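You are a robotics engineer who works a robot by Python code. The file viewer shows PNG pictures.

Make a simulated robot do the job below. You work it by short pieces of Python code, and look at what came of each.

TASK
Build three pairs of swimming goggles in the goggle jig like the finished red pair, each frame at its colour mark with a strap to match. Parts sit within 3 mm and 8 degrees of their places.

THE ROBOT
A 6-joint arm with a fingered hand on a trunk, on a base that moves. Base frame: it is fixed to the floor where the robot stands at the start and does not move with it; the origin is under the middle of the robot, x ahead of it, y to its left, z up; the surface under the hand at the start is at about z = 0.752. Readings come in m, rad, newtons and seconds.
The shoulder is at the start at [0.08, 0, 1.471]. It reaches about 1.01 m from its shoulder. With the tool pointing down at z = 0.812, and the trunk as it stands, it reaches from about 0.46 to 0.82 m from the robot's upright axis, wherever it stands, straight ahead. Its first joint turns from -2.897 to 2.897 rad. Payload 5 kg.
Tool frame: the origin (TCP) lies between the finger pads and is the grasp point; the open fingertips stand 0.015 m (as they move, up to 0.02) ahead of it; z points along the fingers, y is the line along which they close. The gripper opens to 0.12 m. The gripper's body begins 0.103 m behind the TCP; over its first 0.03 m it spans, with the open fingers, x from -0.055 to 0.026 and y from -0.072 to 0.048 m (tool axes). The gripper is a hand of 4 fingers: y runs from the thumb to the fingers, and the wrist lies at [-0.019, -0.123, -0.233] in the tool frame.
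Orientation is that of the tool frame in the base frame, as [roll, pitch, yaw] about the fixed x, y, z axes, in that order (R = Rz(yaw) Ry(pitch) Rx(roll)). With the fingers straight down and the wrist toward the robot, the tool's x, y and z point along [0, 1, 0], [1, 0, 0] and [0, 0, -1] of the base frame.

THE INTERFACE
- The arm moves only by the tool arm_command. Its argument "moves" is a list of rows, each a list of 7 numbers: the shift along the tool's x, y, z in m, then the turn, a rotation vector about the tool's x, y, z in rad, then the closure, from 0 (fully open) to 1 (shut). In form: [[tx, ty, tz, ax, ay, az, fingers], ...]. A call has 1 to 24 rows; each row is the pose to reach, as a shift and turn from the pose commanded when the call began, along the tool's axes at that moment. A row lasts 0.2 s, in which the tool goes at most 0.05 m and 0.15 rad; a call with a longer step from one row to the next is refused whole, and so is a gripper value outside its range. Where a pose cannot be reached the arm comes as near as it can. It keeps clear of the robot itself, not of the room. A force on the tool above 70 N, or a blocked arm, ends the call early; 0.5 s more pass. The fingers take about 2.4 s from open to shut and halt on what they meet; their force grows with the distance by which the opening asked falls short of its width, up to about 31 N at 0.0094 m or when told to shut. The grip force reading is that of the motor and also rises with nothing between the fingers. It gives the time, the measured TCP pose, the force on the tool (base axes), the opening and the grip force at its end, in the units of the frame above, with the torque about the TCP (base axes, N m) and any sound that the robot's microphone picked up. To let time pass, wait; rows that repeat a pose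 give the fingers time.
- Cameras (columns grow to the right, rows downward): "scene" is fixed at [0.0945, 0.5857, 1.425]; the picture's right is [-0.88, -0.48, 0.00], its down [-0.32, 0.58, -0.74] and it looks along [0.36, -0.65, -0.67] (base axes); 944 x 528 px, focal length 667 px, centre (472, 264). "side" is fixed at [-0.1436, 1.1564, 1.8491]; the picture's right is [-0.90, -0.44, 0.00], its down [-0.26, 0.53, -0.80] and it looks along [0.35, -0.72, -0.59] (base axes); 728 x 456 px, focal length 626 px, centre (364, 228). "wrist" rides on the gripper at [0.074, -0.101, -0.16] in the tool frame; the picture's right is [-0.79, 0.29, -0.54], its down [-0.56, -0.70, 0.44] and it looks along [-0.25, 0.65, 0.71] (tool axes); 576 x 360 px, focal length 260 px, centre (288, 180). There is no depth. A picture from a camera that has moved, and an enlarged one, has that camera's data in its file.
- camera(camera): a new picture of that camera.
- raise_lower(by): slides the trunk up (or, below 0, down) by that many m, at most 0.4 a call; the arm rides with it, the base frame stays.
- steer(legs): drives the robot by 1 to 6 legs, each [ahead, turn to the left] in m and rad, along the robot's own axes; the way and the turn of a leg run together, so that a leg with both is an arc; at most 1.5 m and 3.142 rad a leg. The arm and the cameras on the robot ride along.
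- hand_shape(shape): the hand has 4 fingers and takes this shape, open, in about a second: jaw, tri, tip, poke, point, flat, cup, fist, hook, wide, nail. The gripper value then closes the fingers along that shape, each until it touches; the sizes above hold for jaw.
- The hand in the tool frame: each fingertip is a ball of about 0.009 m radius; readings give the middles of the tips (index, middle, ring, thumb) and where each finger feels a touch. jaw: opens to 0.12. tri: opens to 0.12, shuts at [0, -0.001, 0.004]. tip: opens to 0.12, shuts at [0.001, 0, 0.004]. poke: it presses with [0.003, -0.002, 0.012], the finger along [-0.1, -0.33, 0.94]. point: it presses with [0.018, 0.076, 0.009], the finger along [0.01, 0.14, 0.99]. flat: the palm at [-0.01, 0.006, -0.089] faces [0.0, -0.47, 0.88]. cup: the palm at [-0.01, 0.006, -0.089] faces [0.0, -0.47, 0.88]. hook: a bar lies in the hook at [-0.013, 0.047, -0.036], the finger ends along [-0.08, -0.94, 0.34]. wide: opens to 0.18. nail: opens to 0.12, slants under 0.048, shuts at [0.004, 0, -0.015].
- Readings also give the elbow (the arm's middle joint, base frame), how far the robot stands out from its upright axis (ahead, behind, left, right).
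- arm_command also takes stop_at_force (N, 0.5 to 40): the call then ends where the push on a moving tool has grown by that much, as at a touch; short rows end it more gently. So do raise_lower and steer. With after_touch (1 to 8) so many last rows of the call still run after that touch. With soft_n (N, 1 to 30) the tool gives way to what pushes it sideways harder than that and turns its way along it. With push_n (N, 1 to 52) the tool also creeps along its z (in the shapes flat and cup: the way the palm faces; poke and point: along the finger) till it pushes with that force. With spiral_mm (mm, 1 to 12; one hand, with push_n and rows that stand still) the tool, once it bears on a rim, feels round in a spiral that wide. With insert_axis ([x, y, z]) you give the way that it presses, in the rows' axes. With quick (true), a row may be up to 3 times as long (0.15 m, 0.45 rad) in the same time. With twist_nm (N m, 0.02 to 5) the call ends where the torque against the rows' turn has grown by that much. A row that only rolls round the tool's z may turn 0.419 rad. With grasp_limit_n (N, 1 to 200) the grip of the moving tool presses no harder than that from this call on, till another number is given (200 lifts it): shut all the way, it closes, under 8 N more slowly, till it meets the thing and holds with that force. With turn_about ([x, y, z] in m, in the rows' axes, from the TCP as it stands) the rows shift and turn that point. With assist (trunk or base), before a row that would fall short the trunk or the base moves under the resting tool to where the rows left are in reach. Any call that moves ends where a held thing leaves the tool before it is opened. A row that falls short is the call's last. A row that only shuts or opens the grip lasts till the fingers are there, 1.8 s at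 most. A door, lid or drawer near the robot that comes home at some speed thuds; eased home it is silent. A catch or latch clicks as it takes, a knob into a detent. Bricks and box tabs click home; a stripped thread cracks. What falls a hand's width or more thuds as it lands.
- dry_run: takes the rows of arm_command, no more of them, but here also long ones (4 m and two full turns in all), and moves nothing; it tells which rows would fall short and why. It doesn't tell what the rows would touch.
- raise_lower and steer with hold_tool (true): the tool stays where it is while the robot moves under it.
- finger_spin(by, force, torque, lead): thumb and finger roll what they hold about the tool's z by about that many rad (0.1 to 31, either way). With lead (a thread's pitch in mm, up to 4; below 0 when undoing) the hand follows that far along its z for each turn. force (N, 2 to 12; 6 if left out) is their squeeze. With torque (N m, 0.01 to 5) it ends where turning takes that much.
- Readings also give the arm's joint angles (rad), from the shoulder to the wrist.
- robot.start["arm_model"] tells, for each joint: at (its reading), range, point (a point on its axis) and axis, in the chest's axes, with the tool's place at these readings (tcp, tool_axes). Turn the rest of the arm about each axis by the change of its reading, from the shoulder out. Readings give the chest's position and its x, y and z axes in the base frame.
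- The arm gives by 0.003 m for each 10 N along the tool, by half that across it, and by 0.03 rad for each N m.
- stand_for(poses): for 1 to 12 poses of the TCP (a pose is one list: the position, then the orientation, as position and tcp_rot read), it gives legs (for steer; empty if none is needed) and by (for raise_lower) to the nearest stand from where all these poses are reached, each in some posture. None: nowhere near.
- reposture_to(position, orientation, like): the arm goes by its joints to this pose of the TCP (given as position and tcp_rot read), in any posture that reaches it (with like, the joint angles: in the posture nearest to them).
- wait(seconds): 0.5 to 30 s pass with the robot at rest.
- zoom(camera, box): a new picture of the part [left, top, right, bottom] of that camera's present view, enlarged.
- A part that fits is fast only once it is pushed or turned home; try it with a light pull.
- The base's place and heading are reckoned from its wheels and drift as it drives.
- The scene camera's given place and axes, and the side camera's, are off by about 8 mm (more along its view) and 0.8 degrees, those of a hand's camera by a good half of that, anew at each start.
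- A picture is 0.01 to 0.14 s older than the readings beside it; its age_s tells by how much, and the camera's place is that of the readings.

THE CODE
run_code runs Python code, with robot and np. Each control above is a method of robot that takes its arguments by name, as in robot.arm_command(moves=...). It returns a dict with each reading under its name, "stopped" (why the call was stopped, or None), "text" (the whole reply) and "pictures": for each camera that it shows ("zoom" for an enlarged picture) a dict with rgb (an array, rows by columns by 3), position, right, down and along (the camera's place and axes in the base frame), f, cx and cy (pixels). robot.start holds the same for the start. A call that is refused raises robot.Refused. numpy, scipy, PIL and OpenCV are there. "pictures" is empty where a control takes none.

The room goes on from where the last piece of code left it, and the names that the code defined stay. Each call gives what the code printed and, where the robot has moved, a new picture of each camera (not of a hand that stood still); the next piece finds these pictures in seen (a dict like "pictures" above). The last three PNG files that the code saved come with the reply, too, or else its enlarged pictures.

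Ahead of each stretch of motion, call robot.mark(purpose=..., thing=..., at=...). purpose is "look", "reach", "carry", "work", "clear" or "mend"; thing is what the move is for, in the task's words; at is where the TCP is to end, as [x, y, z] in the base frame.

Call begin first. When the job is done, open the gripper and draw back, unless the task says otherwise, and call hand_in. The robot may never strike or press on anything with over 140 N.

Request:
begin()

```text
The code runs in /workdir/runs/start0.
t: 0.0
position: [0.509, -0.0789, 0.9972]
tcp_rot: [-3.141, 0.0, 1.568]
contact_force: [-0.3, -1.0, 0.2]
torque: [0.03, 0.01, 0.0]
gripper_width: 0.1195
finger_force: 0.0
shape: jaw
fingertips: [[0.0087, 0.0682, 0.0039], [-0.0147, 0.0686, 0.0051], [-0.0359, 0.0691, -0.0001], [-0.0002, -0.0691, 0.0018]]
joint angles: [0.312, -0.037, 0.0, 2.229, 0.185, -1.569, -0.253]
elbow: [0.0995, -0.007, 1.064]
trunk travel left (down, up): [-0.75, 0.09]
robot x, y, heading: [-0.0026, 0.0017, 0.001]
stands out: [0.602, 0.296, 0.338, 0.338]
chest position: [-0.0001, -0.0003, 1.4717]
chest axes: [[1.0, 0.0, -0.0001], [0.0, 1.0, 0.0], [0.0001, 0.0, 1.0]]
at 0 s; pictures: scene, wrist, side
```

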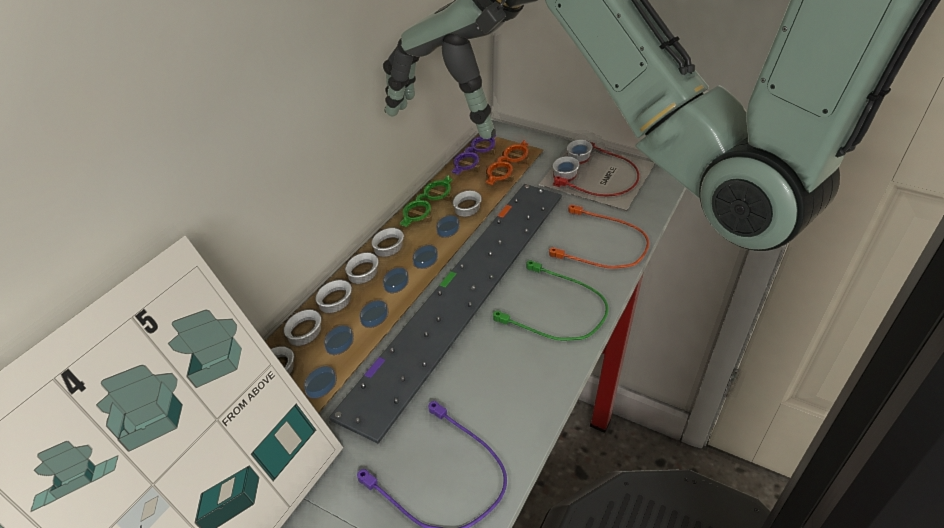

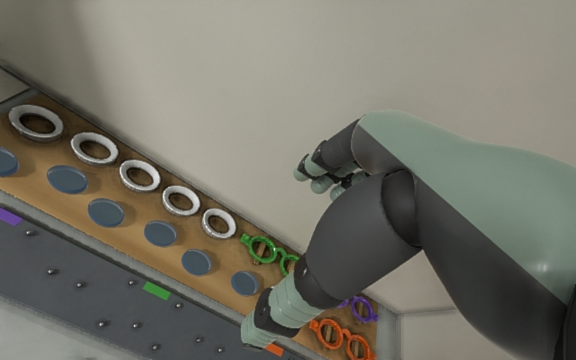

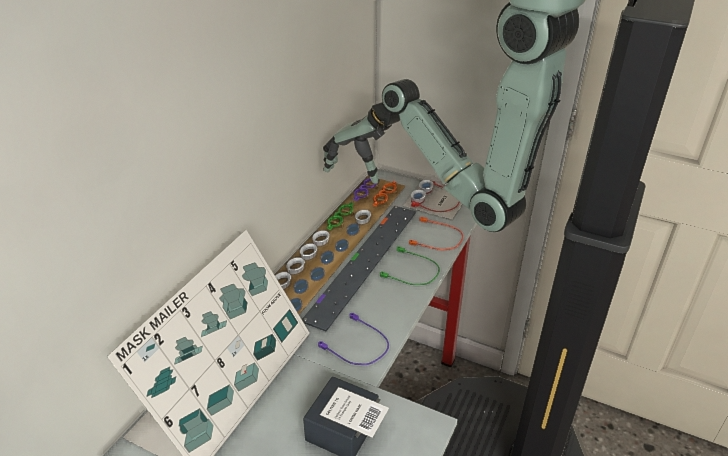

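```python
import numpy as np, json
from PIL import Image
print({k:v for k,v in robot.start.items() if k not in('pictures',)})
for k,p in robot.start['pictures'].items():
    print(k,{a:b for a,b in p.items() if a!='rgb'})
r=robot.zoom(camera='scene',box=[530,125,670,215])
r=robot.zoom(camera='scene',box=[390,120,560,240])
r=robot.zoom(camera='scene',box=[470,170,660,350])
```

```text
{'stopped': None, 'text': 't: 0.0\nposition: [0.509, -0.0789, 0.9972]\ntcp_rot: [-3.141, 0.0, 1.568]\ncontact_force: [-0.3, -1.0, 0.2]\ntorque: [0.03, 0.01, 0.0]\ngripper_width: 0.1195\nfinger_force: 0.0\nshape: jaw\nfingertips: [[0.0087, 0.0682, 0.0039], [-0.0147, 0.0686, 0.0051], [-0.0359, 0.0691, -0.0001], [-0.0002, -0.0691, 0.0018]]\njoint angles: [0.312, -0.037, 0.0, 2.229, 0.185, -1.569, -0.253]\nelbow: [0.0995, -0.007, 1.064]\ntrunk travel left (down, up): [-0.75, 0.09]\nrobot x, y, heading: [-0.0026, 0.0017, 0.001]\nstands out: [0.602, 0.296, 0.338, 0.338]\nchest position: [-0.0001, -0.0003, 1.4717]\nchest axes: [[1.0, 0.0, -0.0001], [0.0, 1.0, 0.0], [0.0001, 0.0, 1.0]]', 't': 0.0, 'position': [0.509, -0.0789, 0.9972], 'tcp_rot': [-3.141, 0.0, 1.568], 'contact_force': [-0.3, -1.0, 0.2], 'torque': [0.03, 0.01, 0.0], 'gripper_width': 0.1195, 'finger_force': 0.0, 'shape': 'jaw', 'fingertips': [[0.0087, 0.0682, 0.0039], [-0.0147, 0.0686, 0.0051], [-0.0359, 0.0691, -0.0001], [-0.0002, -0.0691, 0.0018]], 'joint angles': [0.312, -0.037, 0.0, 2.229, 0.185, -1.569, -0.253], 'elbow': [0.0995, -0.007, 1.064], 'trunk travel left (down, up)': [-0.75, 0.09], 'robot x, y, heading': [-0.0026, 0.0017, 0.001], 'stands out': [0.602, 0.296, 0.338, 0.338], 'chest position': [-0.0001, -0.0003, 1.4717], 'chest axes': [[1.0, 0.0, -0.0001], [0.0, 1.0, 0.0], [0.0001, 0.0, 1.0]], 'arm_model': {'at': [0.31206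, -0.03718, 0.0, 2.22896, 0.18553, -1.56975, -0.25237], 'range': [[-2.86234, 2.86234], [-1.15192, 2.16421], [0.0, 0.0], [0.03491, 2.56563], [-2.86234, 2.86234], [-2.00713, 2.00713], [-3.00197, 3.00197]], 'point': [[0.0799, 0.0, 0.1051], [0.0799, 0.0, 0.0001], [0.0756, 0.0014, -0.122], [0.1024, -0.0072, -0.4082], [0.208, -0.0413, -0.3764], [0.3868, -0.099, -0.2419], [0.429, -0.099, -0.2978]], 'axis': [[0.0001, 0.0, -1.0], [-0.3071, -0.9517, 0.0], [0.0, 0.0, 0.0], [-0.3071, -0.9517, 0.0], [0.7739, -0.2497, 0.582], [-0.1996, -0.9683, -0.15], [0.6018, -0.0003, -0.7987]], 'slides': [False, False, False, False, False, False, False], 'tcp': [0.5098, -0.0796, -0.4749], 'tool_axes': [[0.0002, 1.0, -0.0003], [1.0, -0.0002, 0.0], [0.0, -0.0003, -1.0]]}}
scene {'position': array([0.0945, 0.5857, 1.425 ]), 'right': array([-0.8761, -0.482 ,  0.    ]), 'down': array([-0.3218,  0.5849, -0.7445]), 'along': array([ 0.3589, -0.6523, -0.6676]), 'f': 666.9, 'cx': 472.0, 'cy': 264.0, 'age_s': 0.122}
wrist {'position': array([ 0.4092, -0.0053,  1.1549]), 'right': array([ 0.2918, -0.7886,  0.5413]), 'down': array([-0.7004, -0.5615, -0.4406]), 'along': array([ 0.6514, -0.2505, -0.7162]), 'f': 260.0, 'cx': 288.0, 'cy': 180.0, 'age_s': 0.045}
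side {'position': array([-0.1436,  1.1564,  1.8491]), 'right': array([-0.8998, -0.4363,  0.    ]), 'down': array([-0.2589,  0.534 , -0.8049]), 'along': array([ 0.3512, -0.7243, -0.5934]), 'f': 626.4, 'cx': 364.0, 'cy': 228.0, 'age_s': 0.12}
at 0 s; pictures: 002_zoom.png, 003_zoom.png, 004_zoom.png
```

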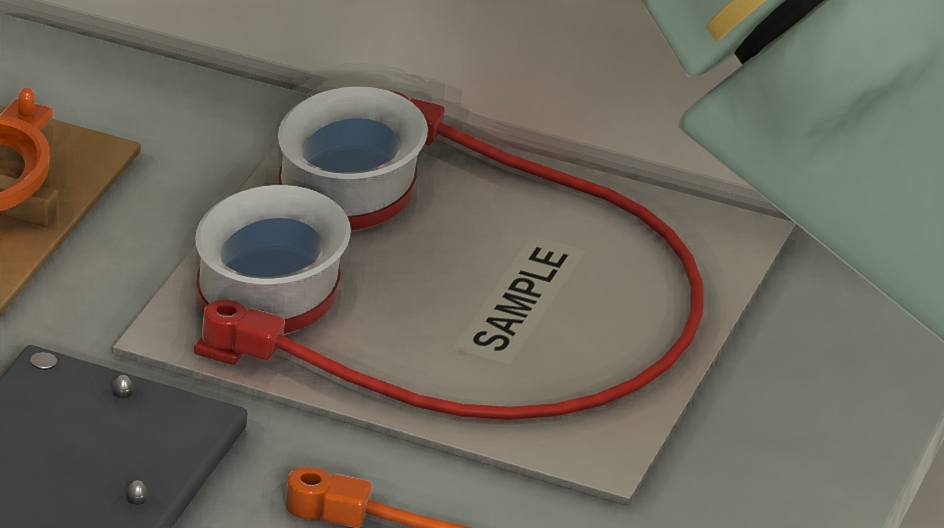

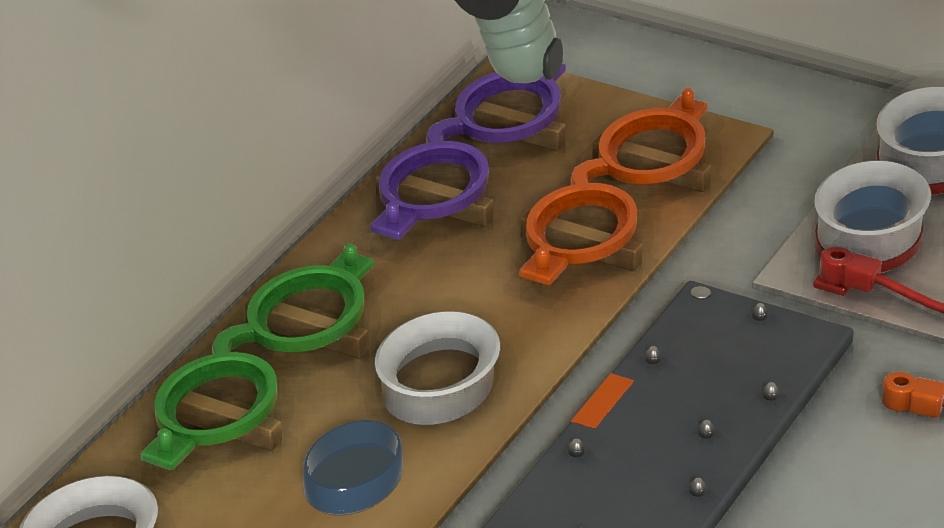

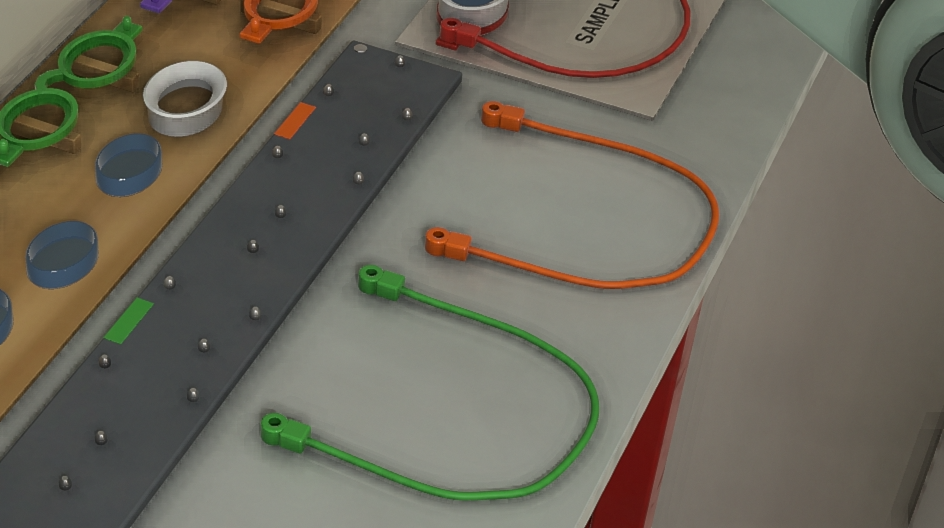

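```python
r=robot.zoom(camera='scene',box=[260,220,440,400])
r=robot.zoom(camera='scene',box=[320,290,520,528])
r=robot.zoom(camera='scene',box=[545,135,615,195])
```

```text
at 0 s; pictures: 005_zoom.png, 006_zoom.png, 007_zoom.png
```

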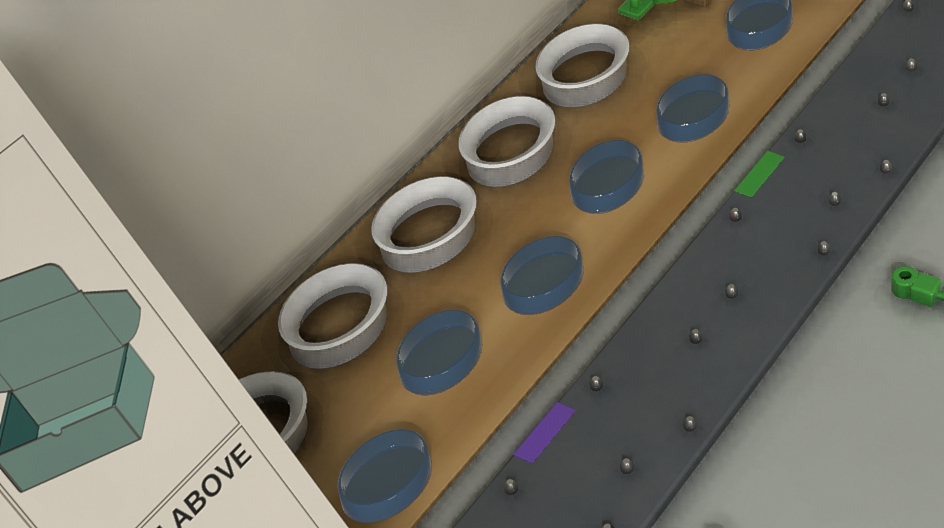

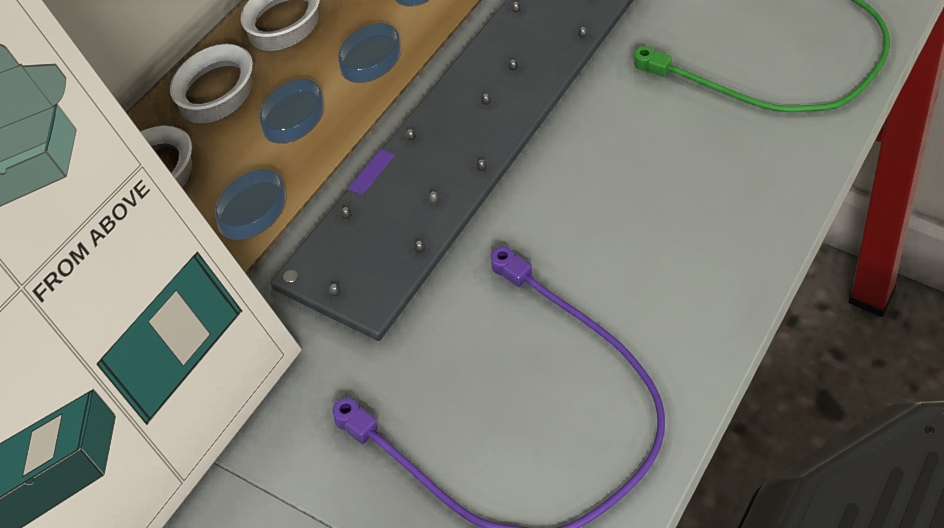

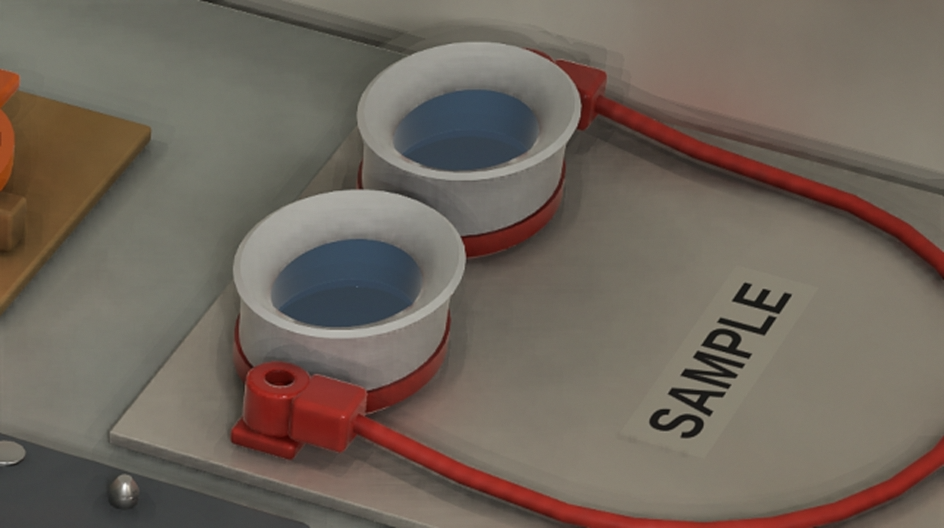

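```python
r=robot.zoom(camera='side',box=[340,165,480,260])
r=robot.zoom(camera='wrist',box=[0,80,290,360])
r=robot.zoom(camera='wrist',box=[200,210,420,360])
```

```text
at 0 s; pictures: 008_zoom.png, 009_zoom.png, 010_zoom.png
```

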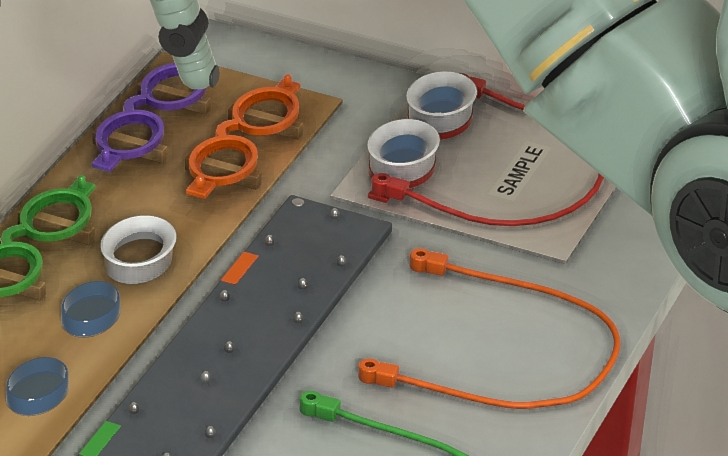

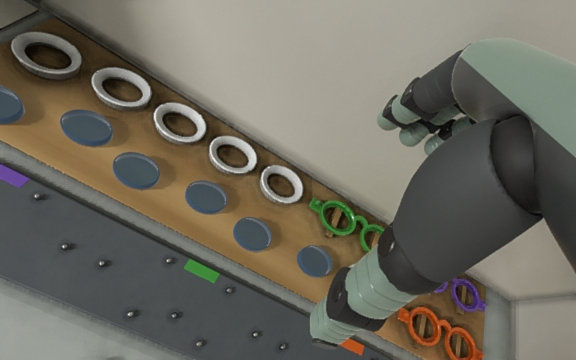

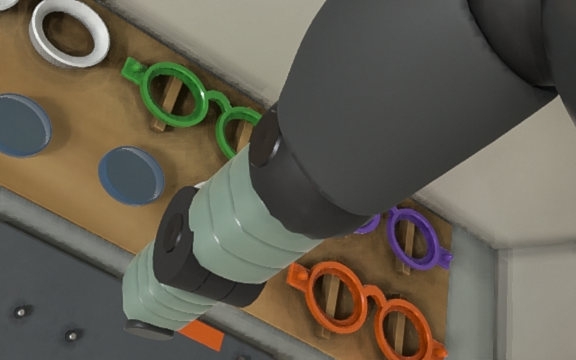

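```python
import cv2, os, pickle
from scipy.spatial.transform import Rotation as Rot
r=robot.zoom(camera='scene',box=[400,200,400+944/6,288])
print({a:b for a,b in r['pictures']['zoom'].items() if a!='rgb'}, r['pictures']['zoom']['rgb'].shape)
print(os.getcwd(), os.listdir('.'))
r=robot.zoom(camera='scene',box=[400,200,500,300])
print({a:b for a,b in r['pictures']['zoom'].items() if a!='rgb'}, r['pictures']['zoom']['rgb'].shape)
r=robot.zoom(camera='wrist',box=[0,100,96,160])
print({a:b for a,b in r['pictures']['zoom'].items() if a!='rgb'}, r['pictures']['zoom']['rgb'].shape)
```

```text
{'position': array([0.0945, 0.5857, 1.425 ]), 'right': array([-0.8761, -0.482 ,  0.    ]), 'down': array([-0.3218,  0.5849, -0.7445]), 'along': array([ 0.3589, -0.6523, -0.6676]), 'f': 4001.1, 'cx': 432.1, 'cy': 384.0, 'age_s': 0.122} (528, 944, 3)
/workdir/runs/start0 ['now.json', '.link', '.new', '.mark', '.shown', 'printed.txt', 'pics']
{'position': array([0.0945, 0.5857, 1.425 ]), 'right': array([-0.8761, -0.482 ,  0.    ]), 'down': array([-0.3218,  0.5849, -0.7445]), 'along': array([ 0.3589, -0.6523, -0.6676]), 'f': 3521.0, 'cx': 588.2, 'cy': 337.9, 'age_s': 0.122} (528, 944, 3)
{'position': array([ 0.4092, -0.0053,  1.1549]), 'right': array([ 0.2918, -0.7886,  0.5413]), 'down': array([-0.7004, -0.5615, -0.4406]), 'along': array([ 0.6514, -0.2505, -0.7162]), 'f': 1560.2, 'cx': 1728.0, 'cy': 480.0, 'age_s': 0.045} (360, 576, 3)
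at 0 s; pictures: 011_zoom.png, 012_zoom.png, 013_zoom.png
```

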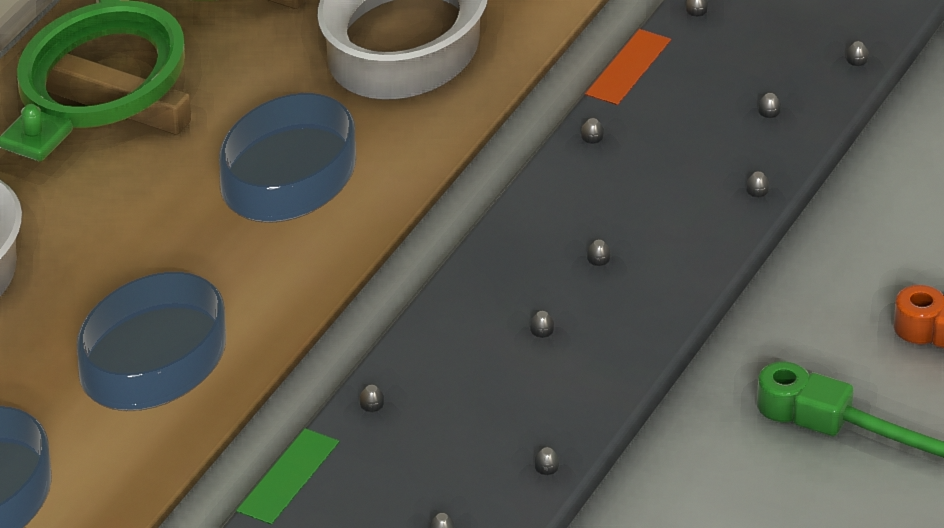

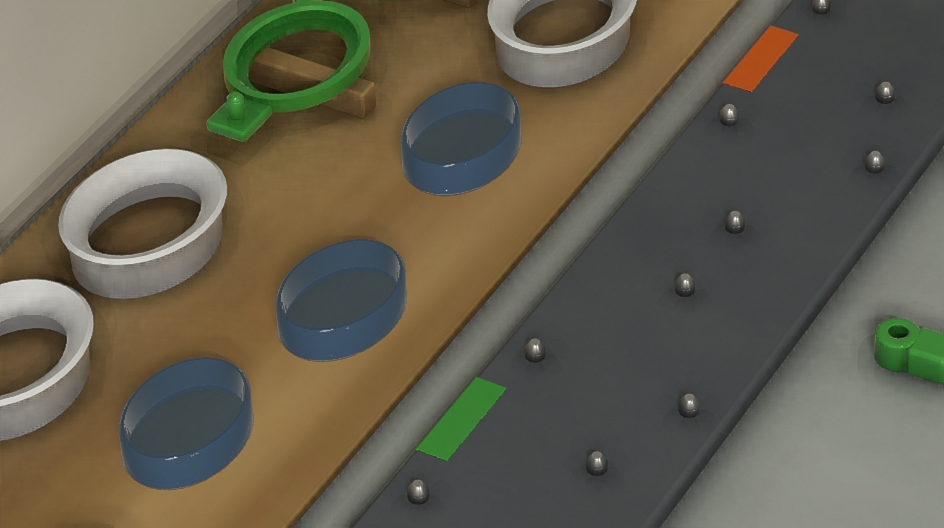

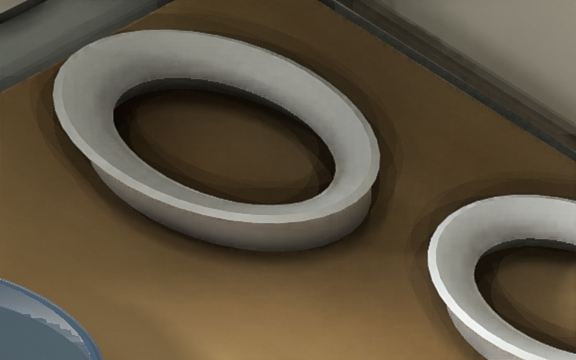

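```python
SZ={'scene':(944,528),'side':(728,456),'wrist':(576,360)}
def mosaic(cam,box,k=6):
    W,H=SZ[cam]
    tw,th=W/k,H/k
    x0,y0,x1,y1=box
    nx=int(np.ceil((x1-x0)/tw)); ny=int(np.ceil((y1-y0)/th))
    x0=min(x0,W-nx*tw); y0=min(y0,H-ny*th)
    x0=max(x0,0); y0=max(y0,0)
    img=np.zeros((ny*H,nx*W,3),np.uint8); first=None
    for j in range(ny):
        for i in range(nx):
            b=[x0+i*tw,y0+j*th,min(W,x0+(i+1)*tw),min(H,y0+(j+1)*th)]
            p=robot.zoom(camera=cam,box=b)['pictures']['zoom']
            if first is None: first=dict(p)
            ox=first['cx']-p['cx']; oy=first['cy']-p['cy']
            if abs(ox-i*W)>0.3 or abs(oy-j*H)>0.3: print('tile off',cam,i,j,ox-i*W,oy-j*H,p['f'])
            img[j*H:(j+1)*H,i*W:(i+1)*W]=p['rgb']
    first['rgb']=img
    return first
M0={}
M0['scene']=mosaic('scene',[250,0,720,528])
M0['side']=mosaic('side',[260,76,480,380])
M0['wrist']=mosaic('wrist',[0,60,420,360])
for k,m in M0.items(): print(k,m['rgb'].shape,m['f'],m['cx'],m['cy'])
pickle.dump(M0,open('/workdir/M0.pkl','wb'))
def proj(c,P):
    P=np.asarray(P,float); d=P-c['position']
    z=d@c['along']
    return np.stack([c['cx']+c['f']*(d@c['right'])/z, c['cy']+c['f']*(d@c['down'])/z],-1)
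def ray(c,uv):
    uv=np.asarray(uv,float)
    return c['along']+((uv[...,0:1]-c['cx'])/c['f'])*c['right']+((uv[...,1:2]-c['cy'])/c['f'])*c['down']
def backp(c,uv,z):
    d=ray(c,uv); t=(z-c['position'][2])/d[...,2:3]
    return c['position']+t*d
def ortho(c,z,xr,yr,res=0.0005):
    # picture: up = +x, left = +y
    xs=np.arange(xr[1],xr[0],-res); ys=np.arange(yr[1],yr[0],-res)
    Y,X=np.meshgrid(ys,xs)
    uv=proj(c,np.stack([X,Y,np.full_like(X,z)],-1)).astype(np.float32)-0.5
    return cv2.remap(c['rgb'],uv[...,0],uv[...,1],cv2.INTER_LINEAR)
def grid(img,xr,yr,res,step=0.05):
    img=img.copy()
    for x in np.arange(np.ceil(xr[0]/step)*step,xr[1],step):
        v=int(round((xr[1]-x)/res)); cv2.line(img,(0,v),(img.shape[1],v),(255,255,0),1); cv2.putText(img,'%.3f'%x,(2,v-2),0,0.45,(255,255,0),1)
    for y in np.arange(np.ceil(yr[0]/step)*step,yr[1],step):
        u=int(round((yr[1]-y)/res)); cv2.line(img,(u,0),(u,img.shape[0]),(255,255,0),1); cv2.putText(img,'%.3f'%y,(u+2,12),0,0.45,(255,255,0),1)
    return img
def save(img,n): Image.fromarray(img).save(n+'.png')
xr=(0.25,0.75); yr=(-0.55,0.3)
for k in M0: save(grid(ortho(M0[k],0.755,xr,yr,0.0005),xr,yr,0.0005),'o_'+k)
```

```text
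tile off scene 1 0 0.09999999999990905 0.7000000000000455 3999.4
tile off scene 1 4 0.09999999999990905 -0.3000000000001819 3999.4
tile off scene 1 5 0.09999999999990905 -0.6999999999998181 3999.4
tile off side 1 0 -0.1999999999999318 0.39999999999997726 3756.5
tile off side 1 3 -0.1999999999999318 -0.40000000000009095 3756.5
scene (3168, 2832, 3) 4001.1 1332.1 1584.0
side (1824, 1456, 3) 3758.5 624.1 912.0
wrist (1800, 2880, 3) 1560.2 1728.0 720.0
at 0 s; pictures: o_scene.png, o_side.png, o_wrist.png
```

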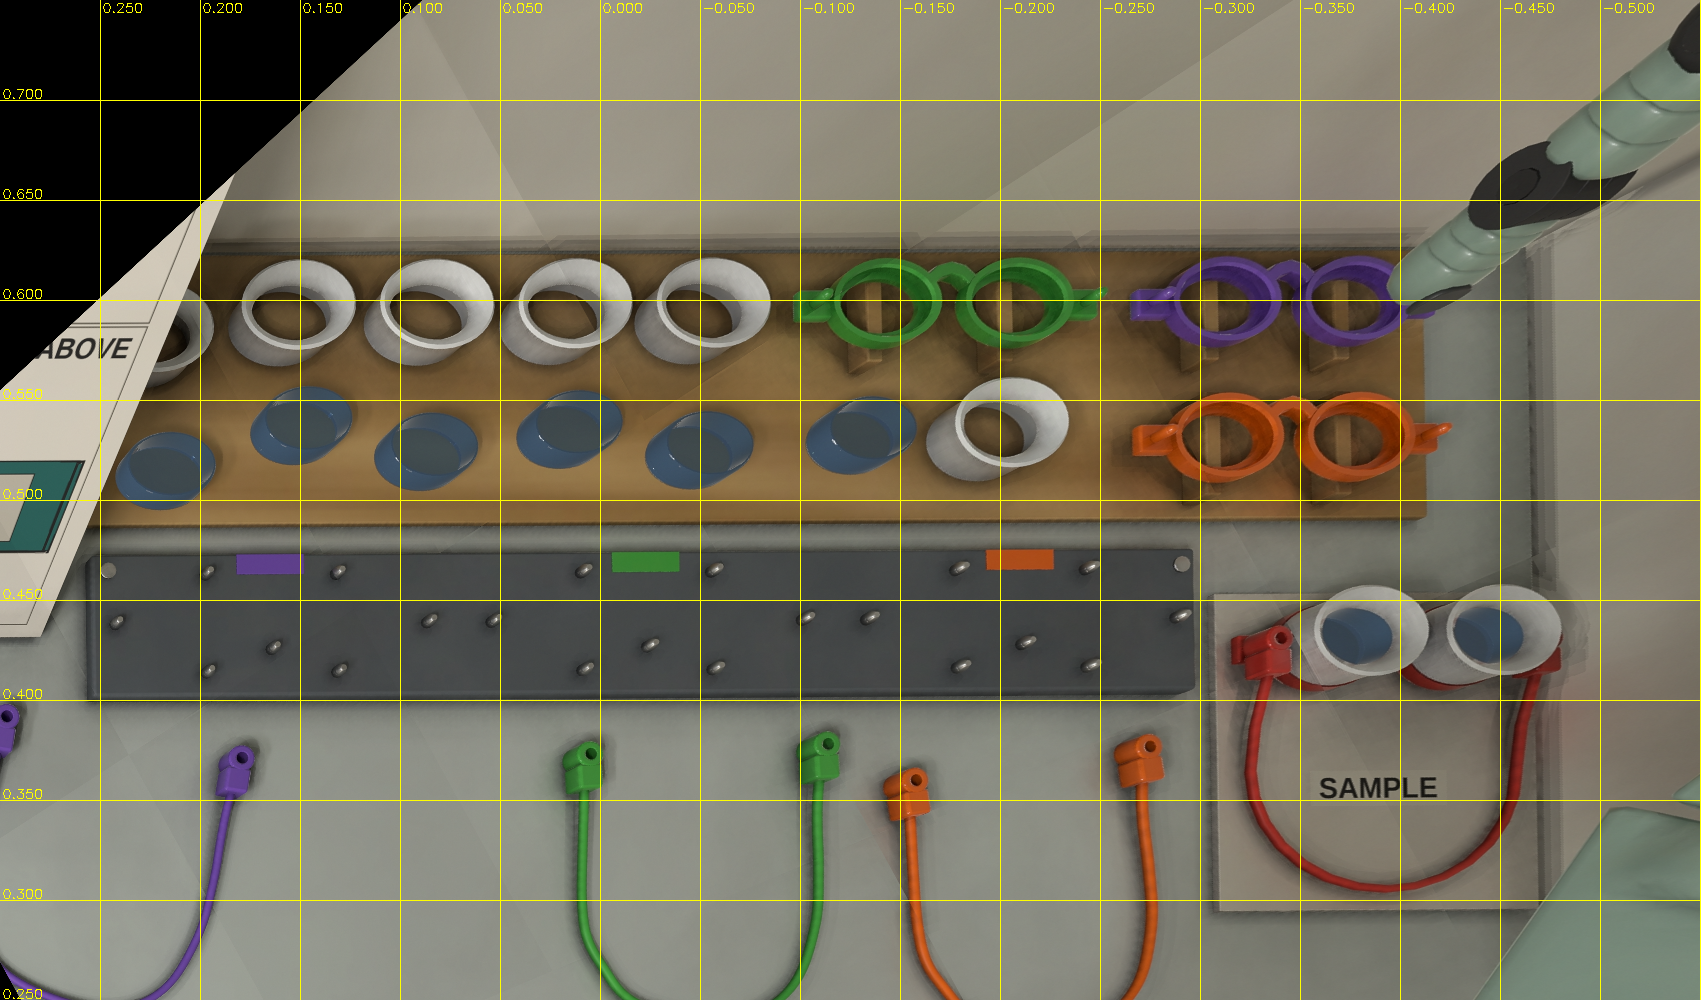

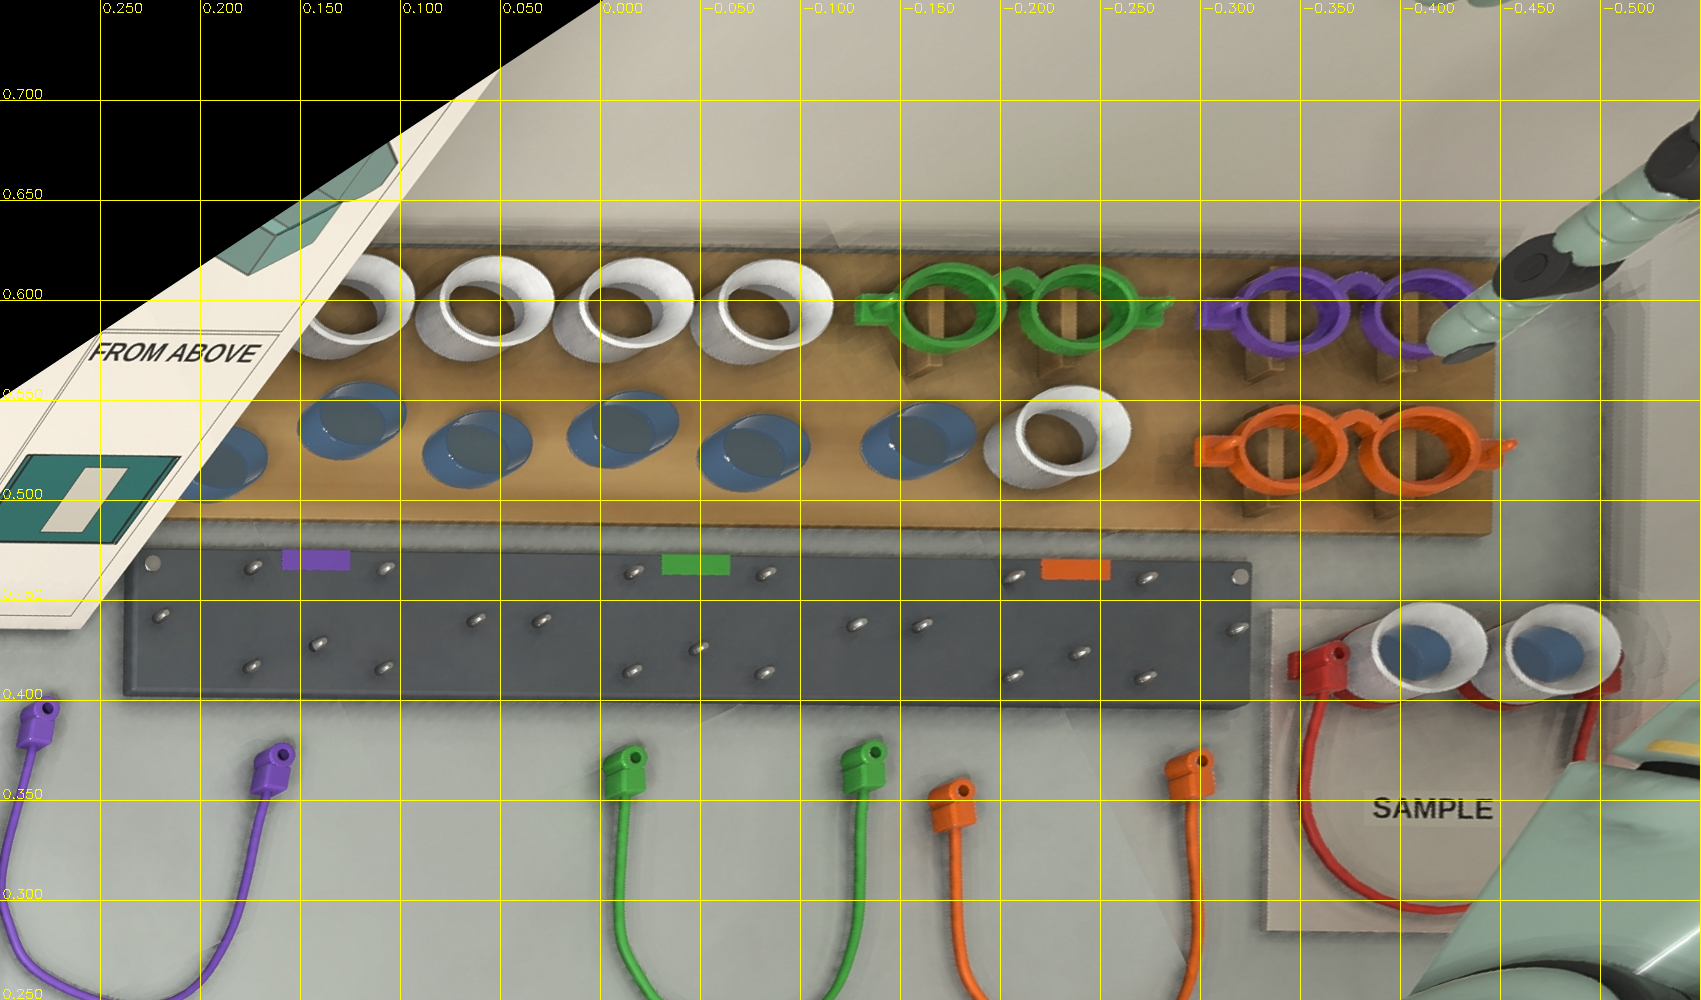

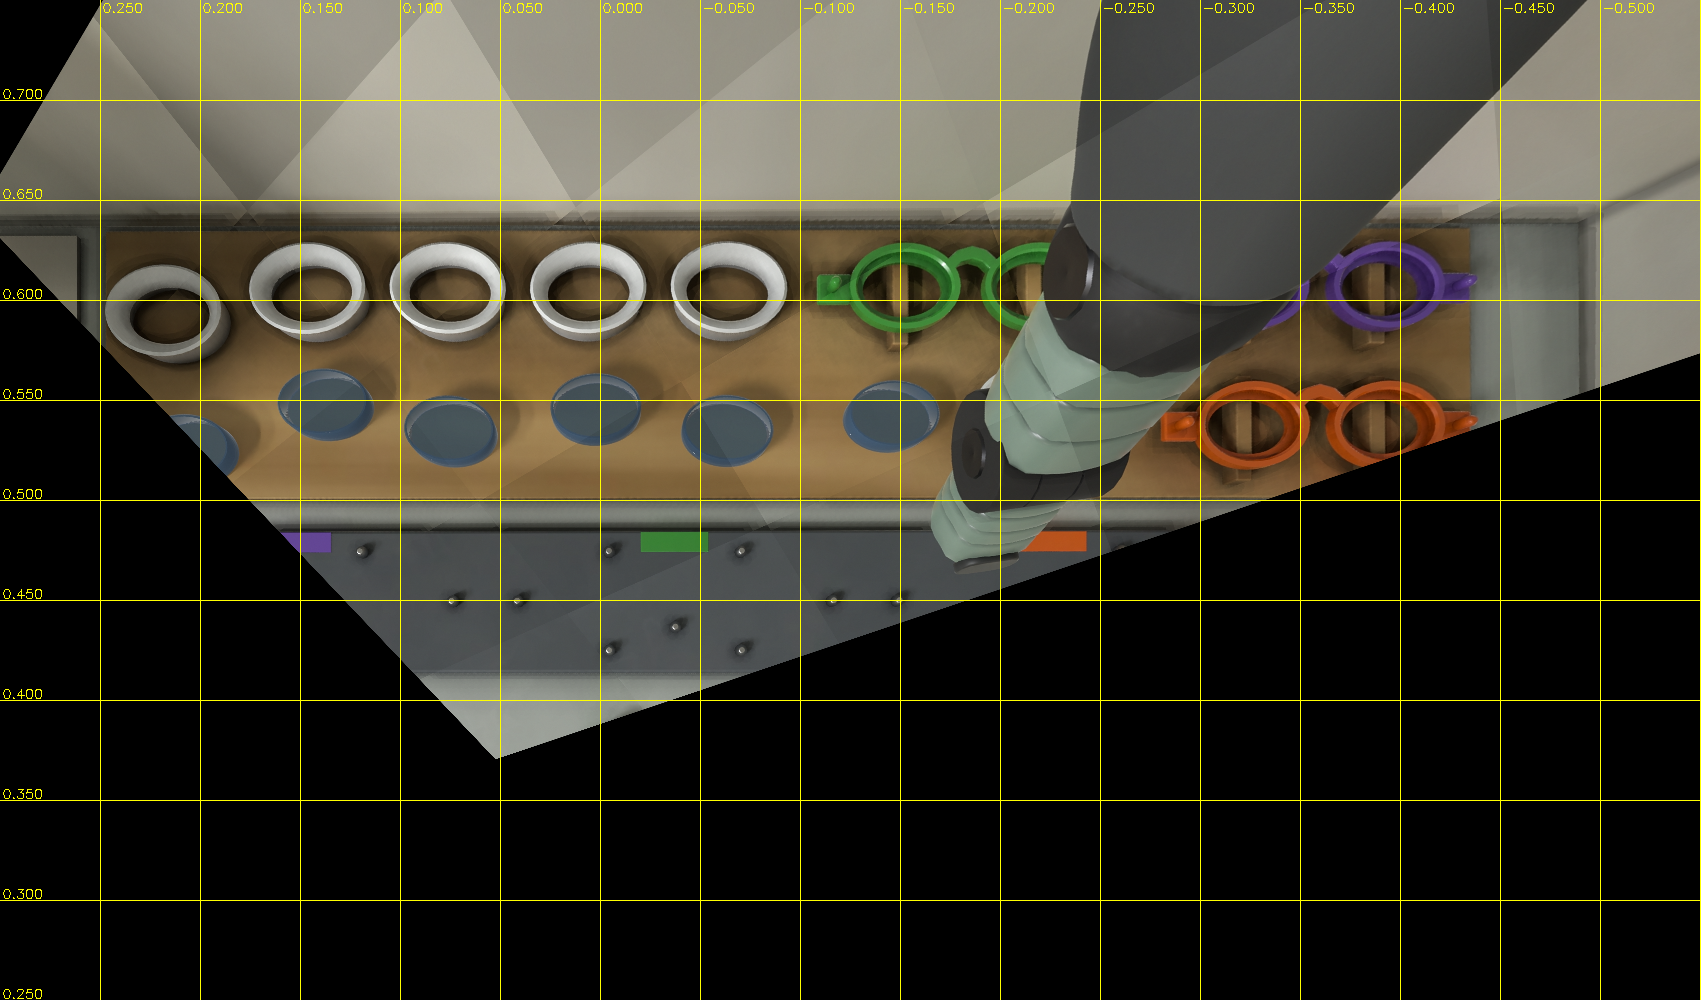

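```python
import time
r=robot.zoom(camera='scene',box=[330,0,600,160])
r=robot.zoom(camera='side',box=[290,60,470,200])
r=robot.zoom(camera='wrist',box=[340,240,520,360])
```

```text
at 0 s; pictures: 065_zoom.png, 066_zoom.png, 067_zoom.png
```

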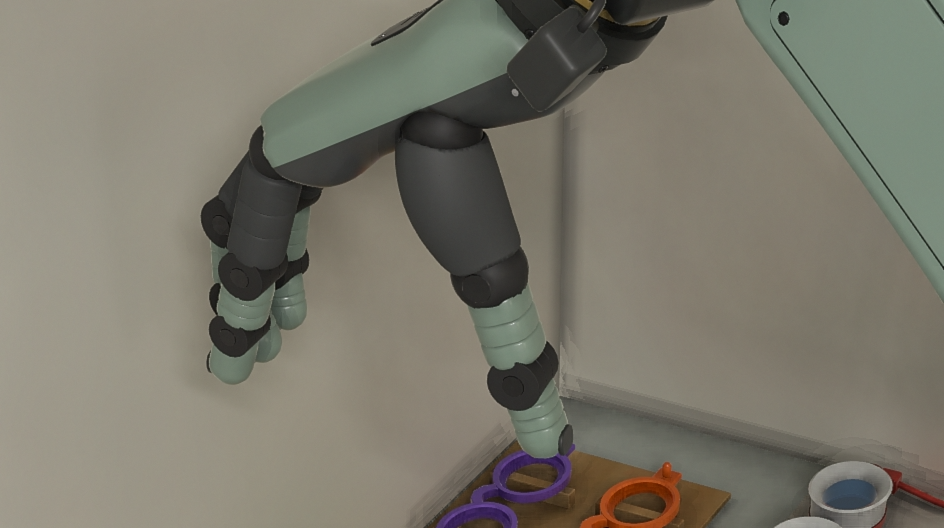

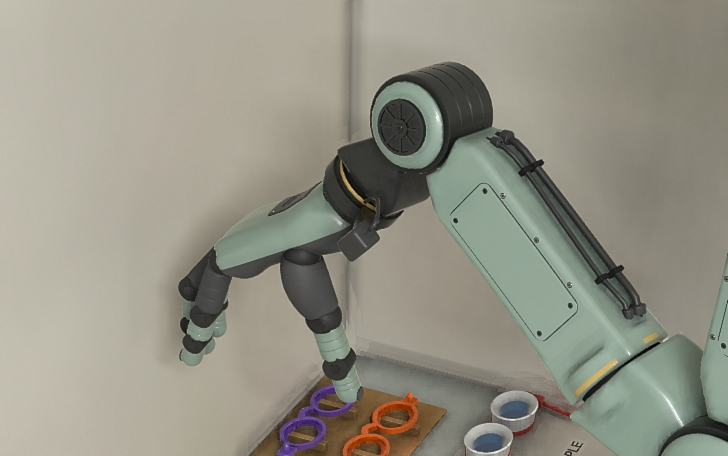

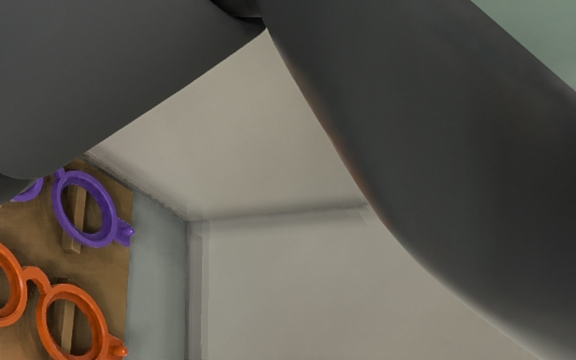

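```python
from scipy.optimize import least_squares
def o2p(cam,u,v):
    return proj(M0[cam],np.array([0.75-(v-0.0)*0.0005,0.3-(u-0.0)*0.0005,0.755]))
obs={
'scene':{'p_fl':(237,555),'p_fr':(302,554),'p_nr':(302,574),'p_nl':(237,574),'g_fl':(612,552),'g_fr':(679,552),'g_nr':(679,571),'g_nl':(612,571),'o_fl':(986,550),'o_fr':(1053,549),'o_nr':(1053,569),'o_nl':(987,569),'scL':(108,570),'scR':(1182,564),'trNR':(1425,516),'trFR':(1423,248),'cdFL':(1213,594),'cdNL':(1219,909),'s2':(298,304),'s3':(437,303),'s4':(575,303),'s5':(713,302),'s6':(1012,422),'eP2':(242,758),'eG1':(591,753),'eG2':(828,743),'eO1':(916,780),'eO2':(1150,746),'eP1':(6,716)},
'side':{'p_fl':(282,550),'p_fr':(350,550),'p_nr':(350,570),'p_nl':(282,569),'g_fl':(662,554),'g_fr':(730,555),'g_nr':(730,575),'g_nl':(662,574),'o_fl':(1041,559),'o_fr':(1110,560),'o_nr':(1110,579),'o_nl':(1041,578),'scL':(152,563),'scR':(1240,577),'trNR':(1492,533),'trFR':(1496,259),'cdFL':(1272,609),'cdNL':(1267,930),'s3':(497,300),'s4':(637,302),'s5':(776,304),'s6':(1073,430),'eP2':(283,755),'eG1':(635,757),'eG2':(875,752),'eO1':(963,790),'eO2':(1202,761),'eP1':(48,708)},
'wrist':{'p_fr':(331,533),'p_nr':(331,552),'g_fl':(641,532),'g_fr':(708,532),'g_nr':(708,551),'g_nl':(641,551),'o_fr':(1086,531),'o_nr':(1086,550),'trFR':(1470,228),'s2':(307,287),'s3':(446,287),'s4':(586,287),'s5':(727,287)}}
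OB=[(c,n,o2p(c,*uv)) for c in obs for n,uv in obs[c].items()]
def adj(c,d):
    R=Rot.from_rotvec(d[3:6]).as_matrix()
    o=dict(c); o['position']=c['position']+d[:3]
    for k in('right','down','along'): o[k]=R@c[k]
    return o
def orthon(c):
    A=np.stack([c['right'],c['down'],c['along']],1); U,S,Vt=np.linalg.svd(A); A=U@Vt
    c['right'],c['down'],c['along']=A[:,0],A[:,1],A[:,2]
for k in M0: orthon(M0[k])
names=sorted({n for c,n,_ in OB})
P0={n:np.mean([backp(M0[c],uv,0.755) for c,m,uv in OB if m==n],0) for n in names}
cams=['scene','side','wrist']
def res(x):
    C={c:adj(M0[c],x[6*i:6*i+6]) for i,c in enumerate(cams)}
    P={n:x[18+3*i:21+3*i] for i,n in enumerate(names)}
    r=[]
    for c,n,uv in OB: r+=list((proj(C[c],P[n])-uv)/2.0)
    for i,c in enumerate(cams):
        s=0.55 if c=='wrist' else 1
        r+=list(x[6*i:6*i+3]/(0.006*s))+list(x[6*i+3:6*i+6]/(0.009*s))
    J=[n for n in names if n[1]=='_']
    zj=np.mean([P[n][2] for n in J])
    r+=[(P[n][2]-zj)/0.0001 for n in J]
    r+=[(P['scL'][2]-P['scR'][2])/0.0001,(P['trNR'][2]-P['trFR'][2])/0.0002,(P['cdFL'][2]-P['cdNL'][2])/0.0002]
    for grp in(['s2','s3','s4','s5','s6'],['eP1','eP2','eG1','eG2','eO1','eO2']):
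        z=np.mean([P[n][2] for n in grp]); r+=[(P[n][2]-z)/0.0002 for n in grp]
    r+=[(P['cdNL'][2]-0.754)/0.002]
    return np.array(r)
x0=np.concatenate([np.zeros(18)]+[P0[n] for n in names])
s=least_squares(res,x0,x_scale=0.001)
print(s.cost,np.round(s.x[:18].reshape(3,6),4))
for i,n in enumerate(names): print(n,np.round(s.x[18+3*i:21+3*i],4))
C0={c:adj(M0[c],s.x[6*i:6*i+6]) for i,c in enumerate(cams)}
def Rrpy(r): return Rot.from_euler('xyz',r).as_matrix()
R0=Rrpy(robot.start['tcp_rot']); p0=np.array(robot.start['position'])
tips=np.array(robot.start['fingertips'])@R0.T+p0
ims=[]
for c in cams:
    z=robot.zoom(camera=c,box={'scene':[370,40,520,150],'side':[310,130,400,195],'wrist':[200,140,400,360]}[c])['pictures']['zoom']
    zc=dict(C0[c]); zc.update({k:z[k] for k in('f','cx','cy')})
    im=z['rgb'].copy()
    for t in tips:
        uv=proj(zc,t); rr=0.009*zc['f']/((t-zc['position'])@zc['along'])
        cv2.circle(im,(int(uv[0]),int(uv[1])),int(rr),(255,0,0),1)
    save(im,'t_'+c)
```

```text
7.239271663892908 [[ 0.0063 -0.0025 -0.0007 -0.0042 -0.0057 -0.0078]
 [-0.0009  0.0023 -0.0014 -0.0004  0.0039  0.0133]
 [-0.0016  0.      0.0017  0.0034  0.001   0.0005]]
cdFL [ 0.4595 -0.3234  0.7536]
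cdNL [ 0.3001 -0.324   0.7536]
eG1 [ 0.38   -0.0049  0.756 ]
eG2 [ 0.3843 -0.1244  0.756 ]
eO1 [ 0.3656 -0.1685  0.756 ]
eO2 [ 0.3819 -0.287   0.756 ]
eP1 [0.4004 0.2888 0.756 ]
eP2 [0.3786 0.1707 0.756 ]
g_fl [ 0.4826 -0.0192  0.7533]
g_fr [ 0.4825 -0.053   0.7533]
g_nl [ 0.473  -0.0192  0.7533]
g_nr [ 0.4729 -0.053   0.7533]
o_fl [ 0.4827 -0.2087  0.7533]
o_fr [ 0.483  -0.2429  0.7533]
o_nl [ 0.4731 -0.209   0.7533]
o_nr [ 0.4733 -0.243   0.7533]
p_fl [0.4822 0.1704 0.7533]
p_fr [0.4823 0.1374 0.7533]
p_nl [0.4726 0.1704 0.7533]
p_nr [0.4725 0.1373 0.7533]
s2 [0.6006 0.1452 0.7647]
s3 [0.6004 0.0767 0.7647]
s4 [0.6002 0.008  0.7647]
s5 [ 0.6003 -0.0609  0.7647]
s6 [ 0.5399 -0.2091  0.7647]
scL [0.4749 0.2355 0.7533]
scR [ 0.4751 -0.3082  0.7533]
trFR [ 0.6381 -0.4401  0.7488]
trNR [ 0.5014 -0.4392  0.7488]
at 0 s; pictures: t_scene.png, t_side.png, t_wrist.png
```

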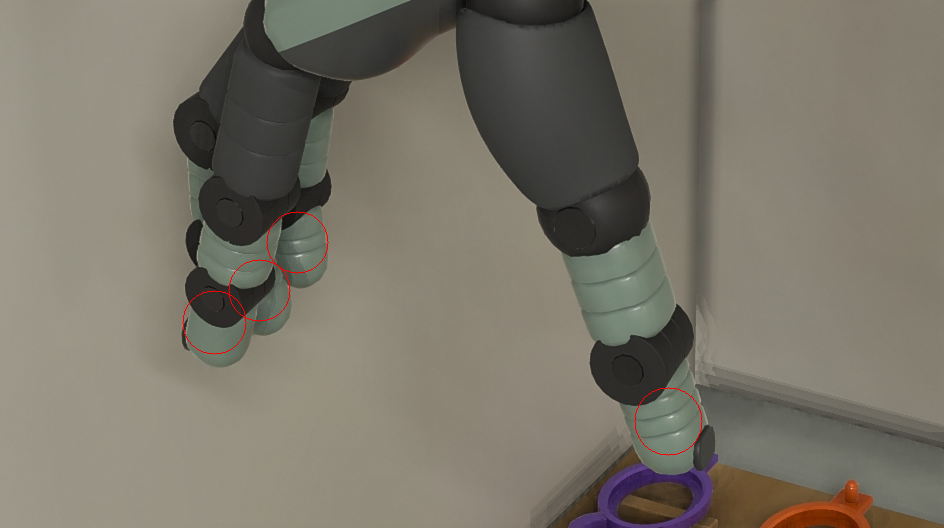

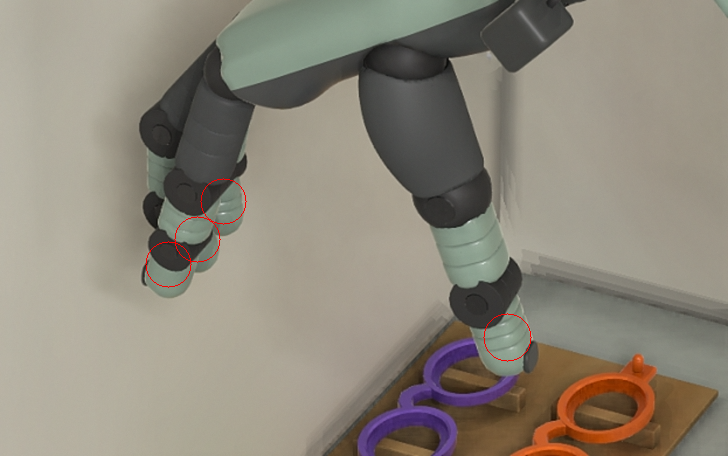

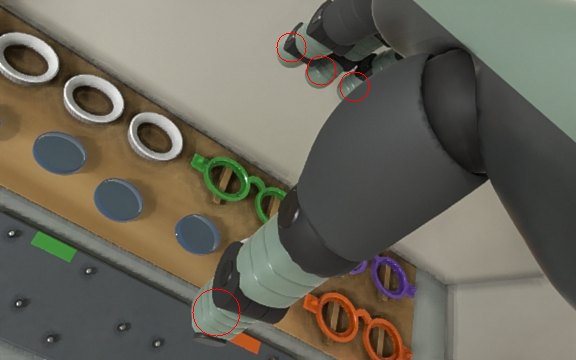

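```python
def crop(c,P,w=0.06,h=None,out=700):
    h=h or w
    uv=proj(c,P); s=c['f']/((np.asarray(P)-c['position'])@c['along'])
    k=out/(w*s)
    o=dict(c); o['f']=c['f']*k; W=out; H=int(out*h/w)
    o['cx']=(c['cx']-uv[0])*k+W/2; o['cy']=(c['cy']-uv[1])*k+H/2
    A=np.array([[k,0,(0.5-uv[0])*k+W/2-0.5],[0,k,(0.5-uv[1])*k+H/2-0.5]])
    o['rgb']=cv2.warpAffine(c['rgb'],A,(W,H),flags=cv2.INTER_CUBIC)
    return o
def gam(im,g=0.7): return (255*(im/255.0)**g).astype(np.uint8)
row1=np.hstack([crop(C0['scene'],[0.602,-0.15,0.76],0.08,out=600)['rgb'],crop(C0['wrist'],[0.602,-0.15,0.76],0.09,out=600)['rgb'],crop(C0['scene'],[0.602,-0.215,0.76],0.08,out=600)['rgb']])
row2=np.hstack([crop(C0['scene'],[0.535,0.075,0.755],0.06,out=600)['rgb'],crop(C0['wrist'],[0.535,0.075,0.755],0.07,out=600)['rgb'],crop(C0['scene'],[0.54,-0.209,0.757],0.07,out=600)['rgb']])
save(gam(np.vstack([row1,row2])),'parts')
row1=np.hstack([crop(C0['scene'],[0.372,-0.005,0.752],0.04,out=600)['rgb'],crop(C0['scene'],[0.395,0.288,0.752],0.04,out=600)['rgb'],crop(C0['scene'],[0.43,-0.345,0.76],0.045,out=600)['rgb']])
row2=np.hstack([crop(C0['scene'],[0.435,-0.02,0.755],0.05,out=600)['rgb'],crop(C0['wrist'],[0.435,-0.02,0.755],0.06,out=600)['rgb'],crop(C0['scene'],[0.43,0.24,0.755],0.06,out=600)['rgb']])
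save(gam(np.vstack([row1,row2])),'parts2')
```

```text
at 0 s; pictures: parts.png, parts2.png
```

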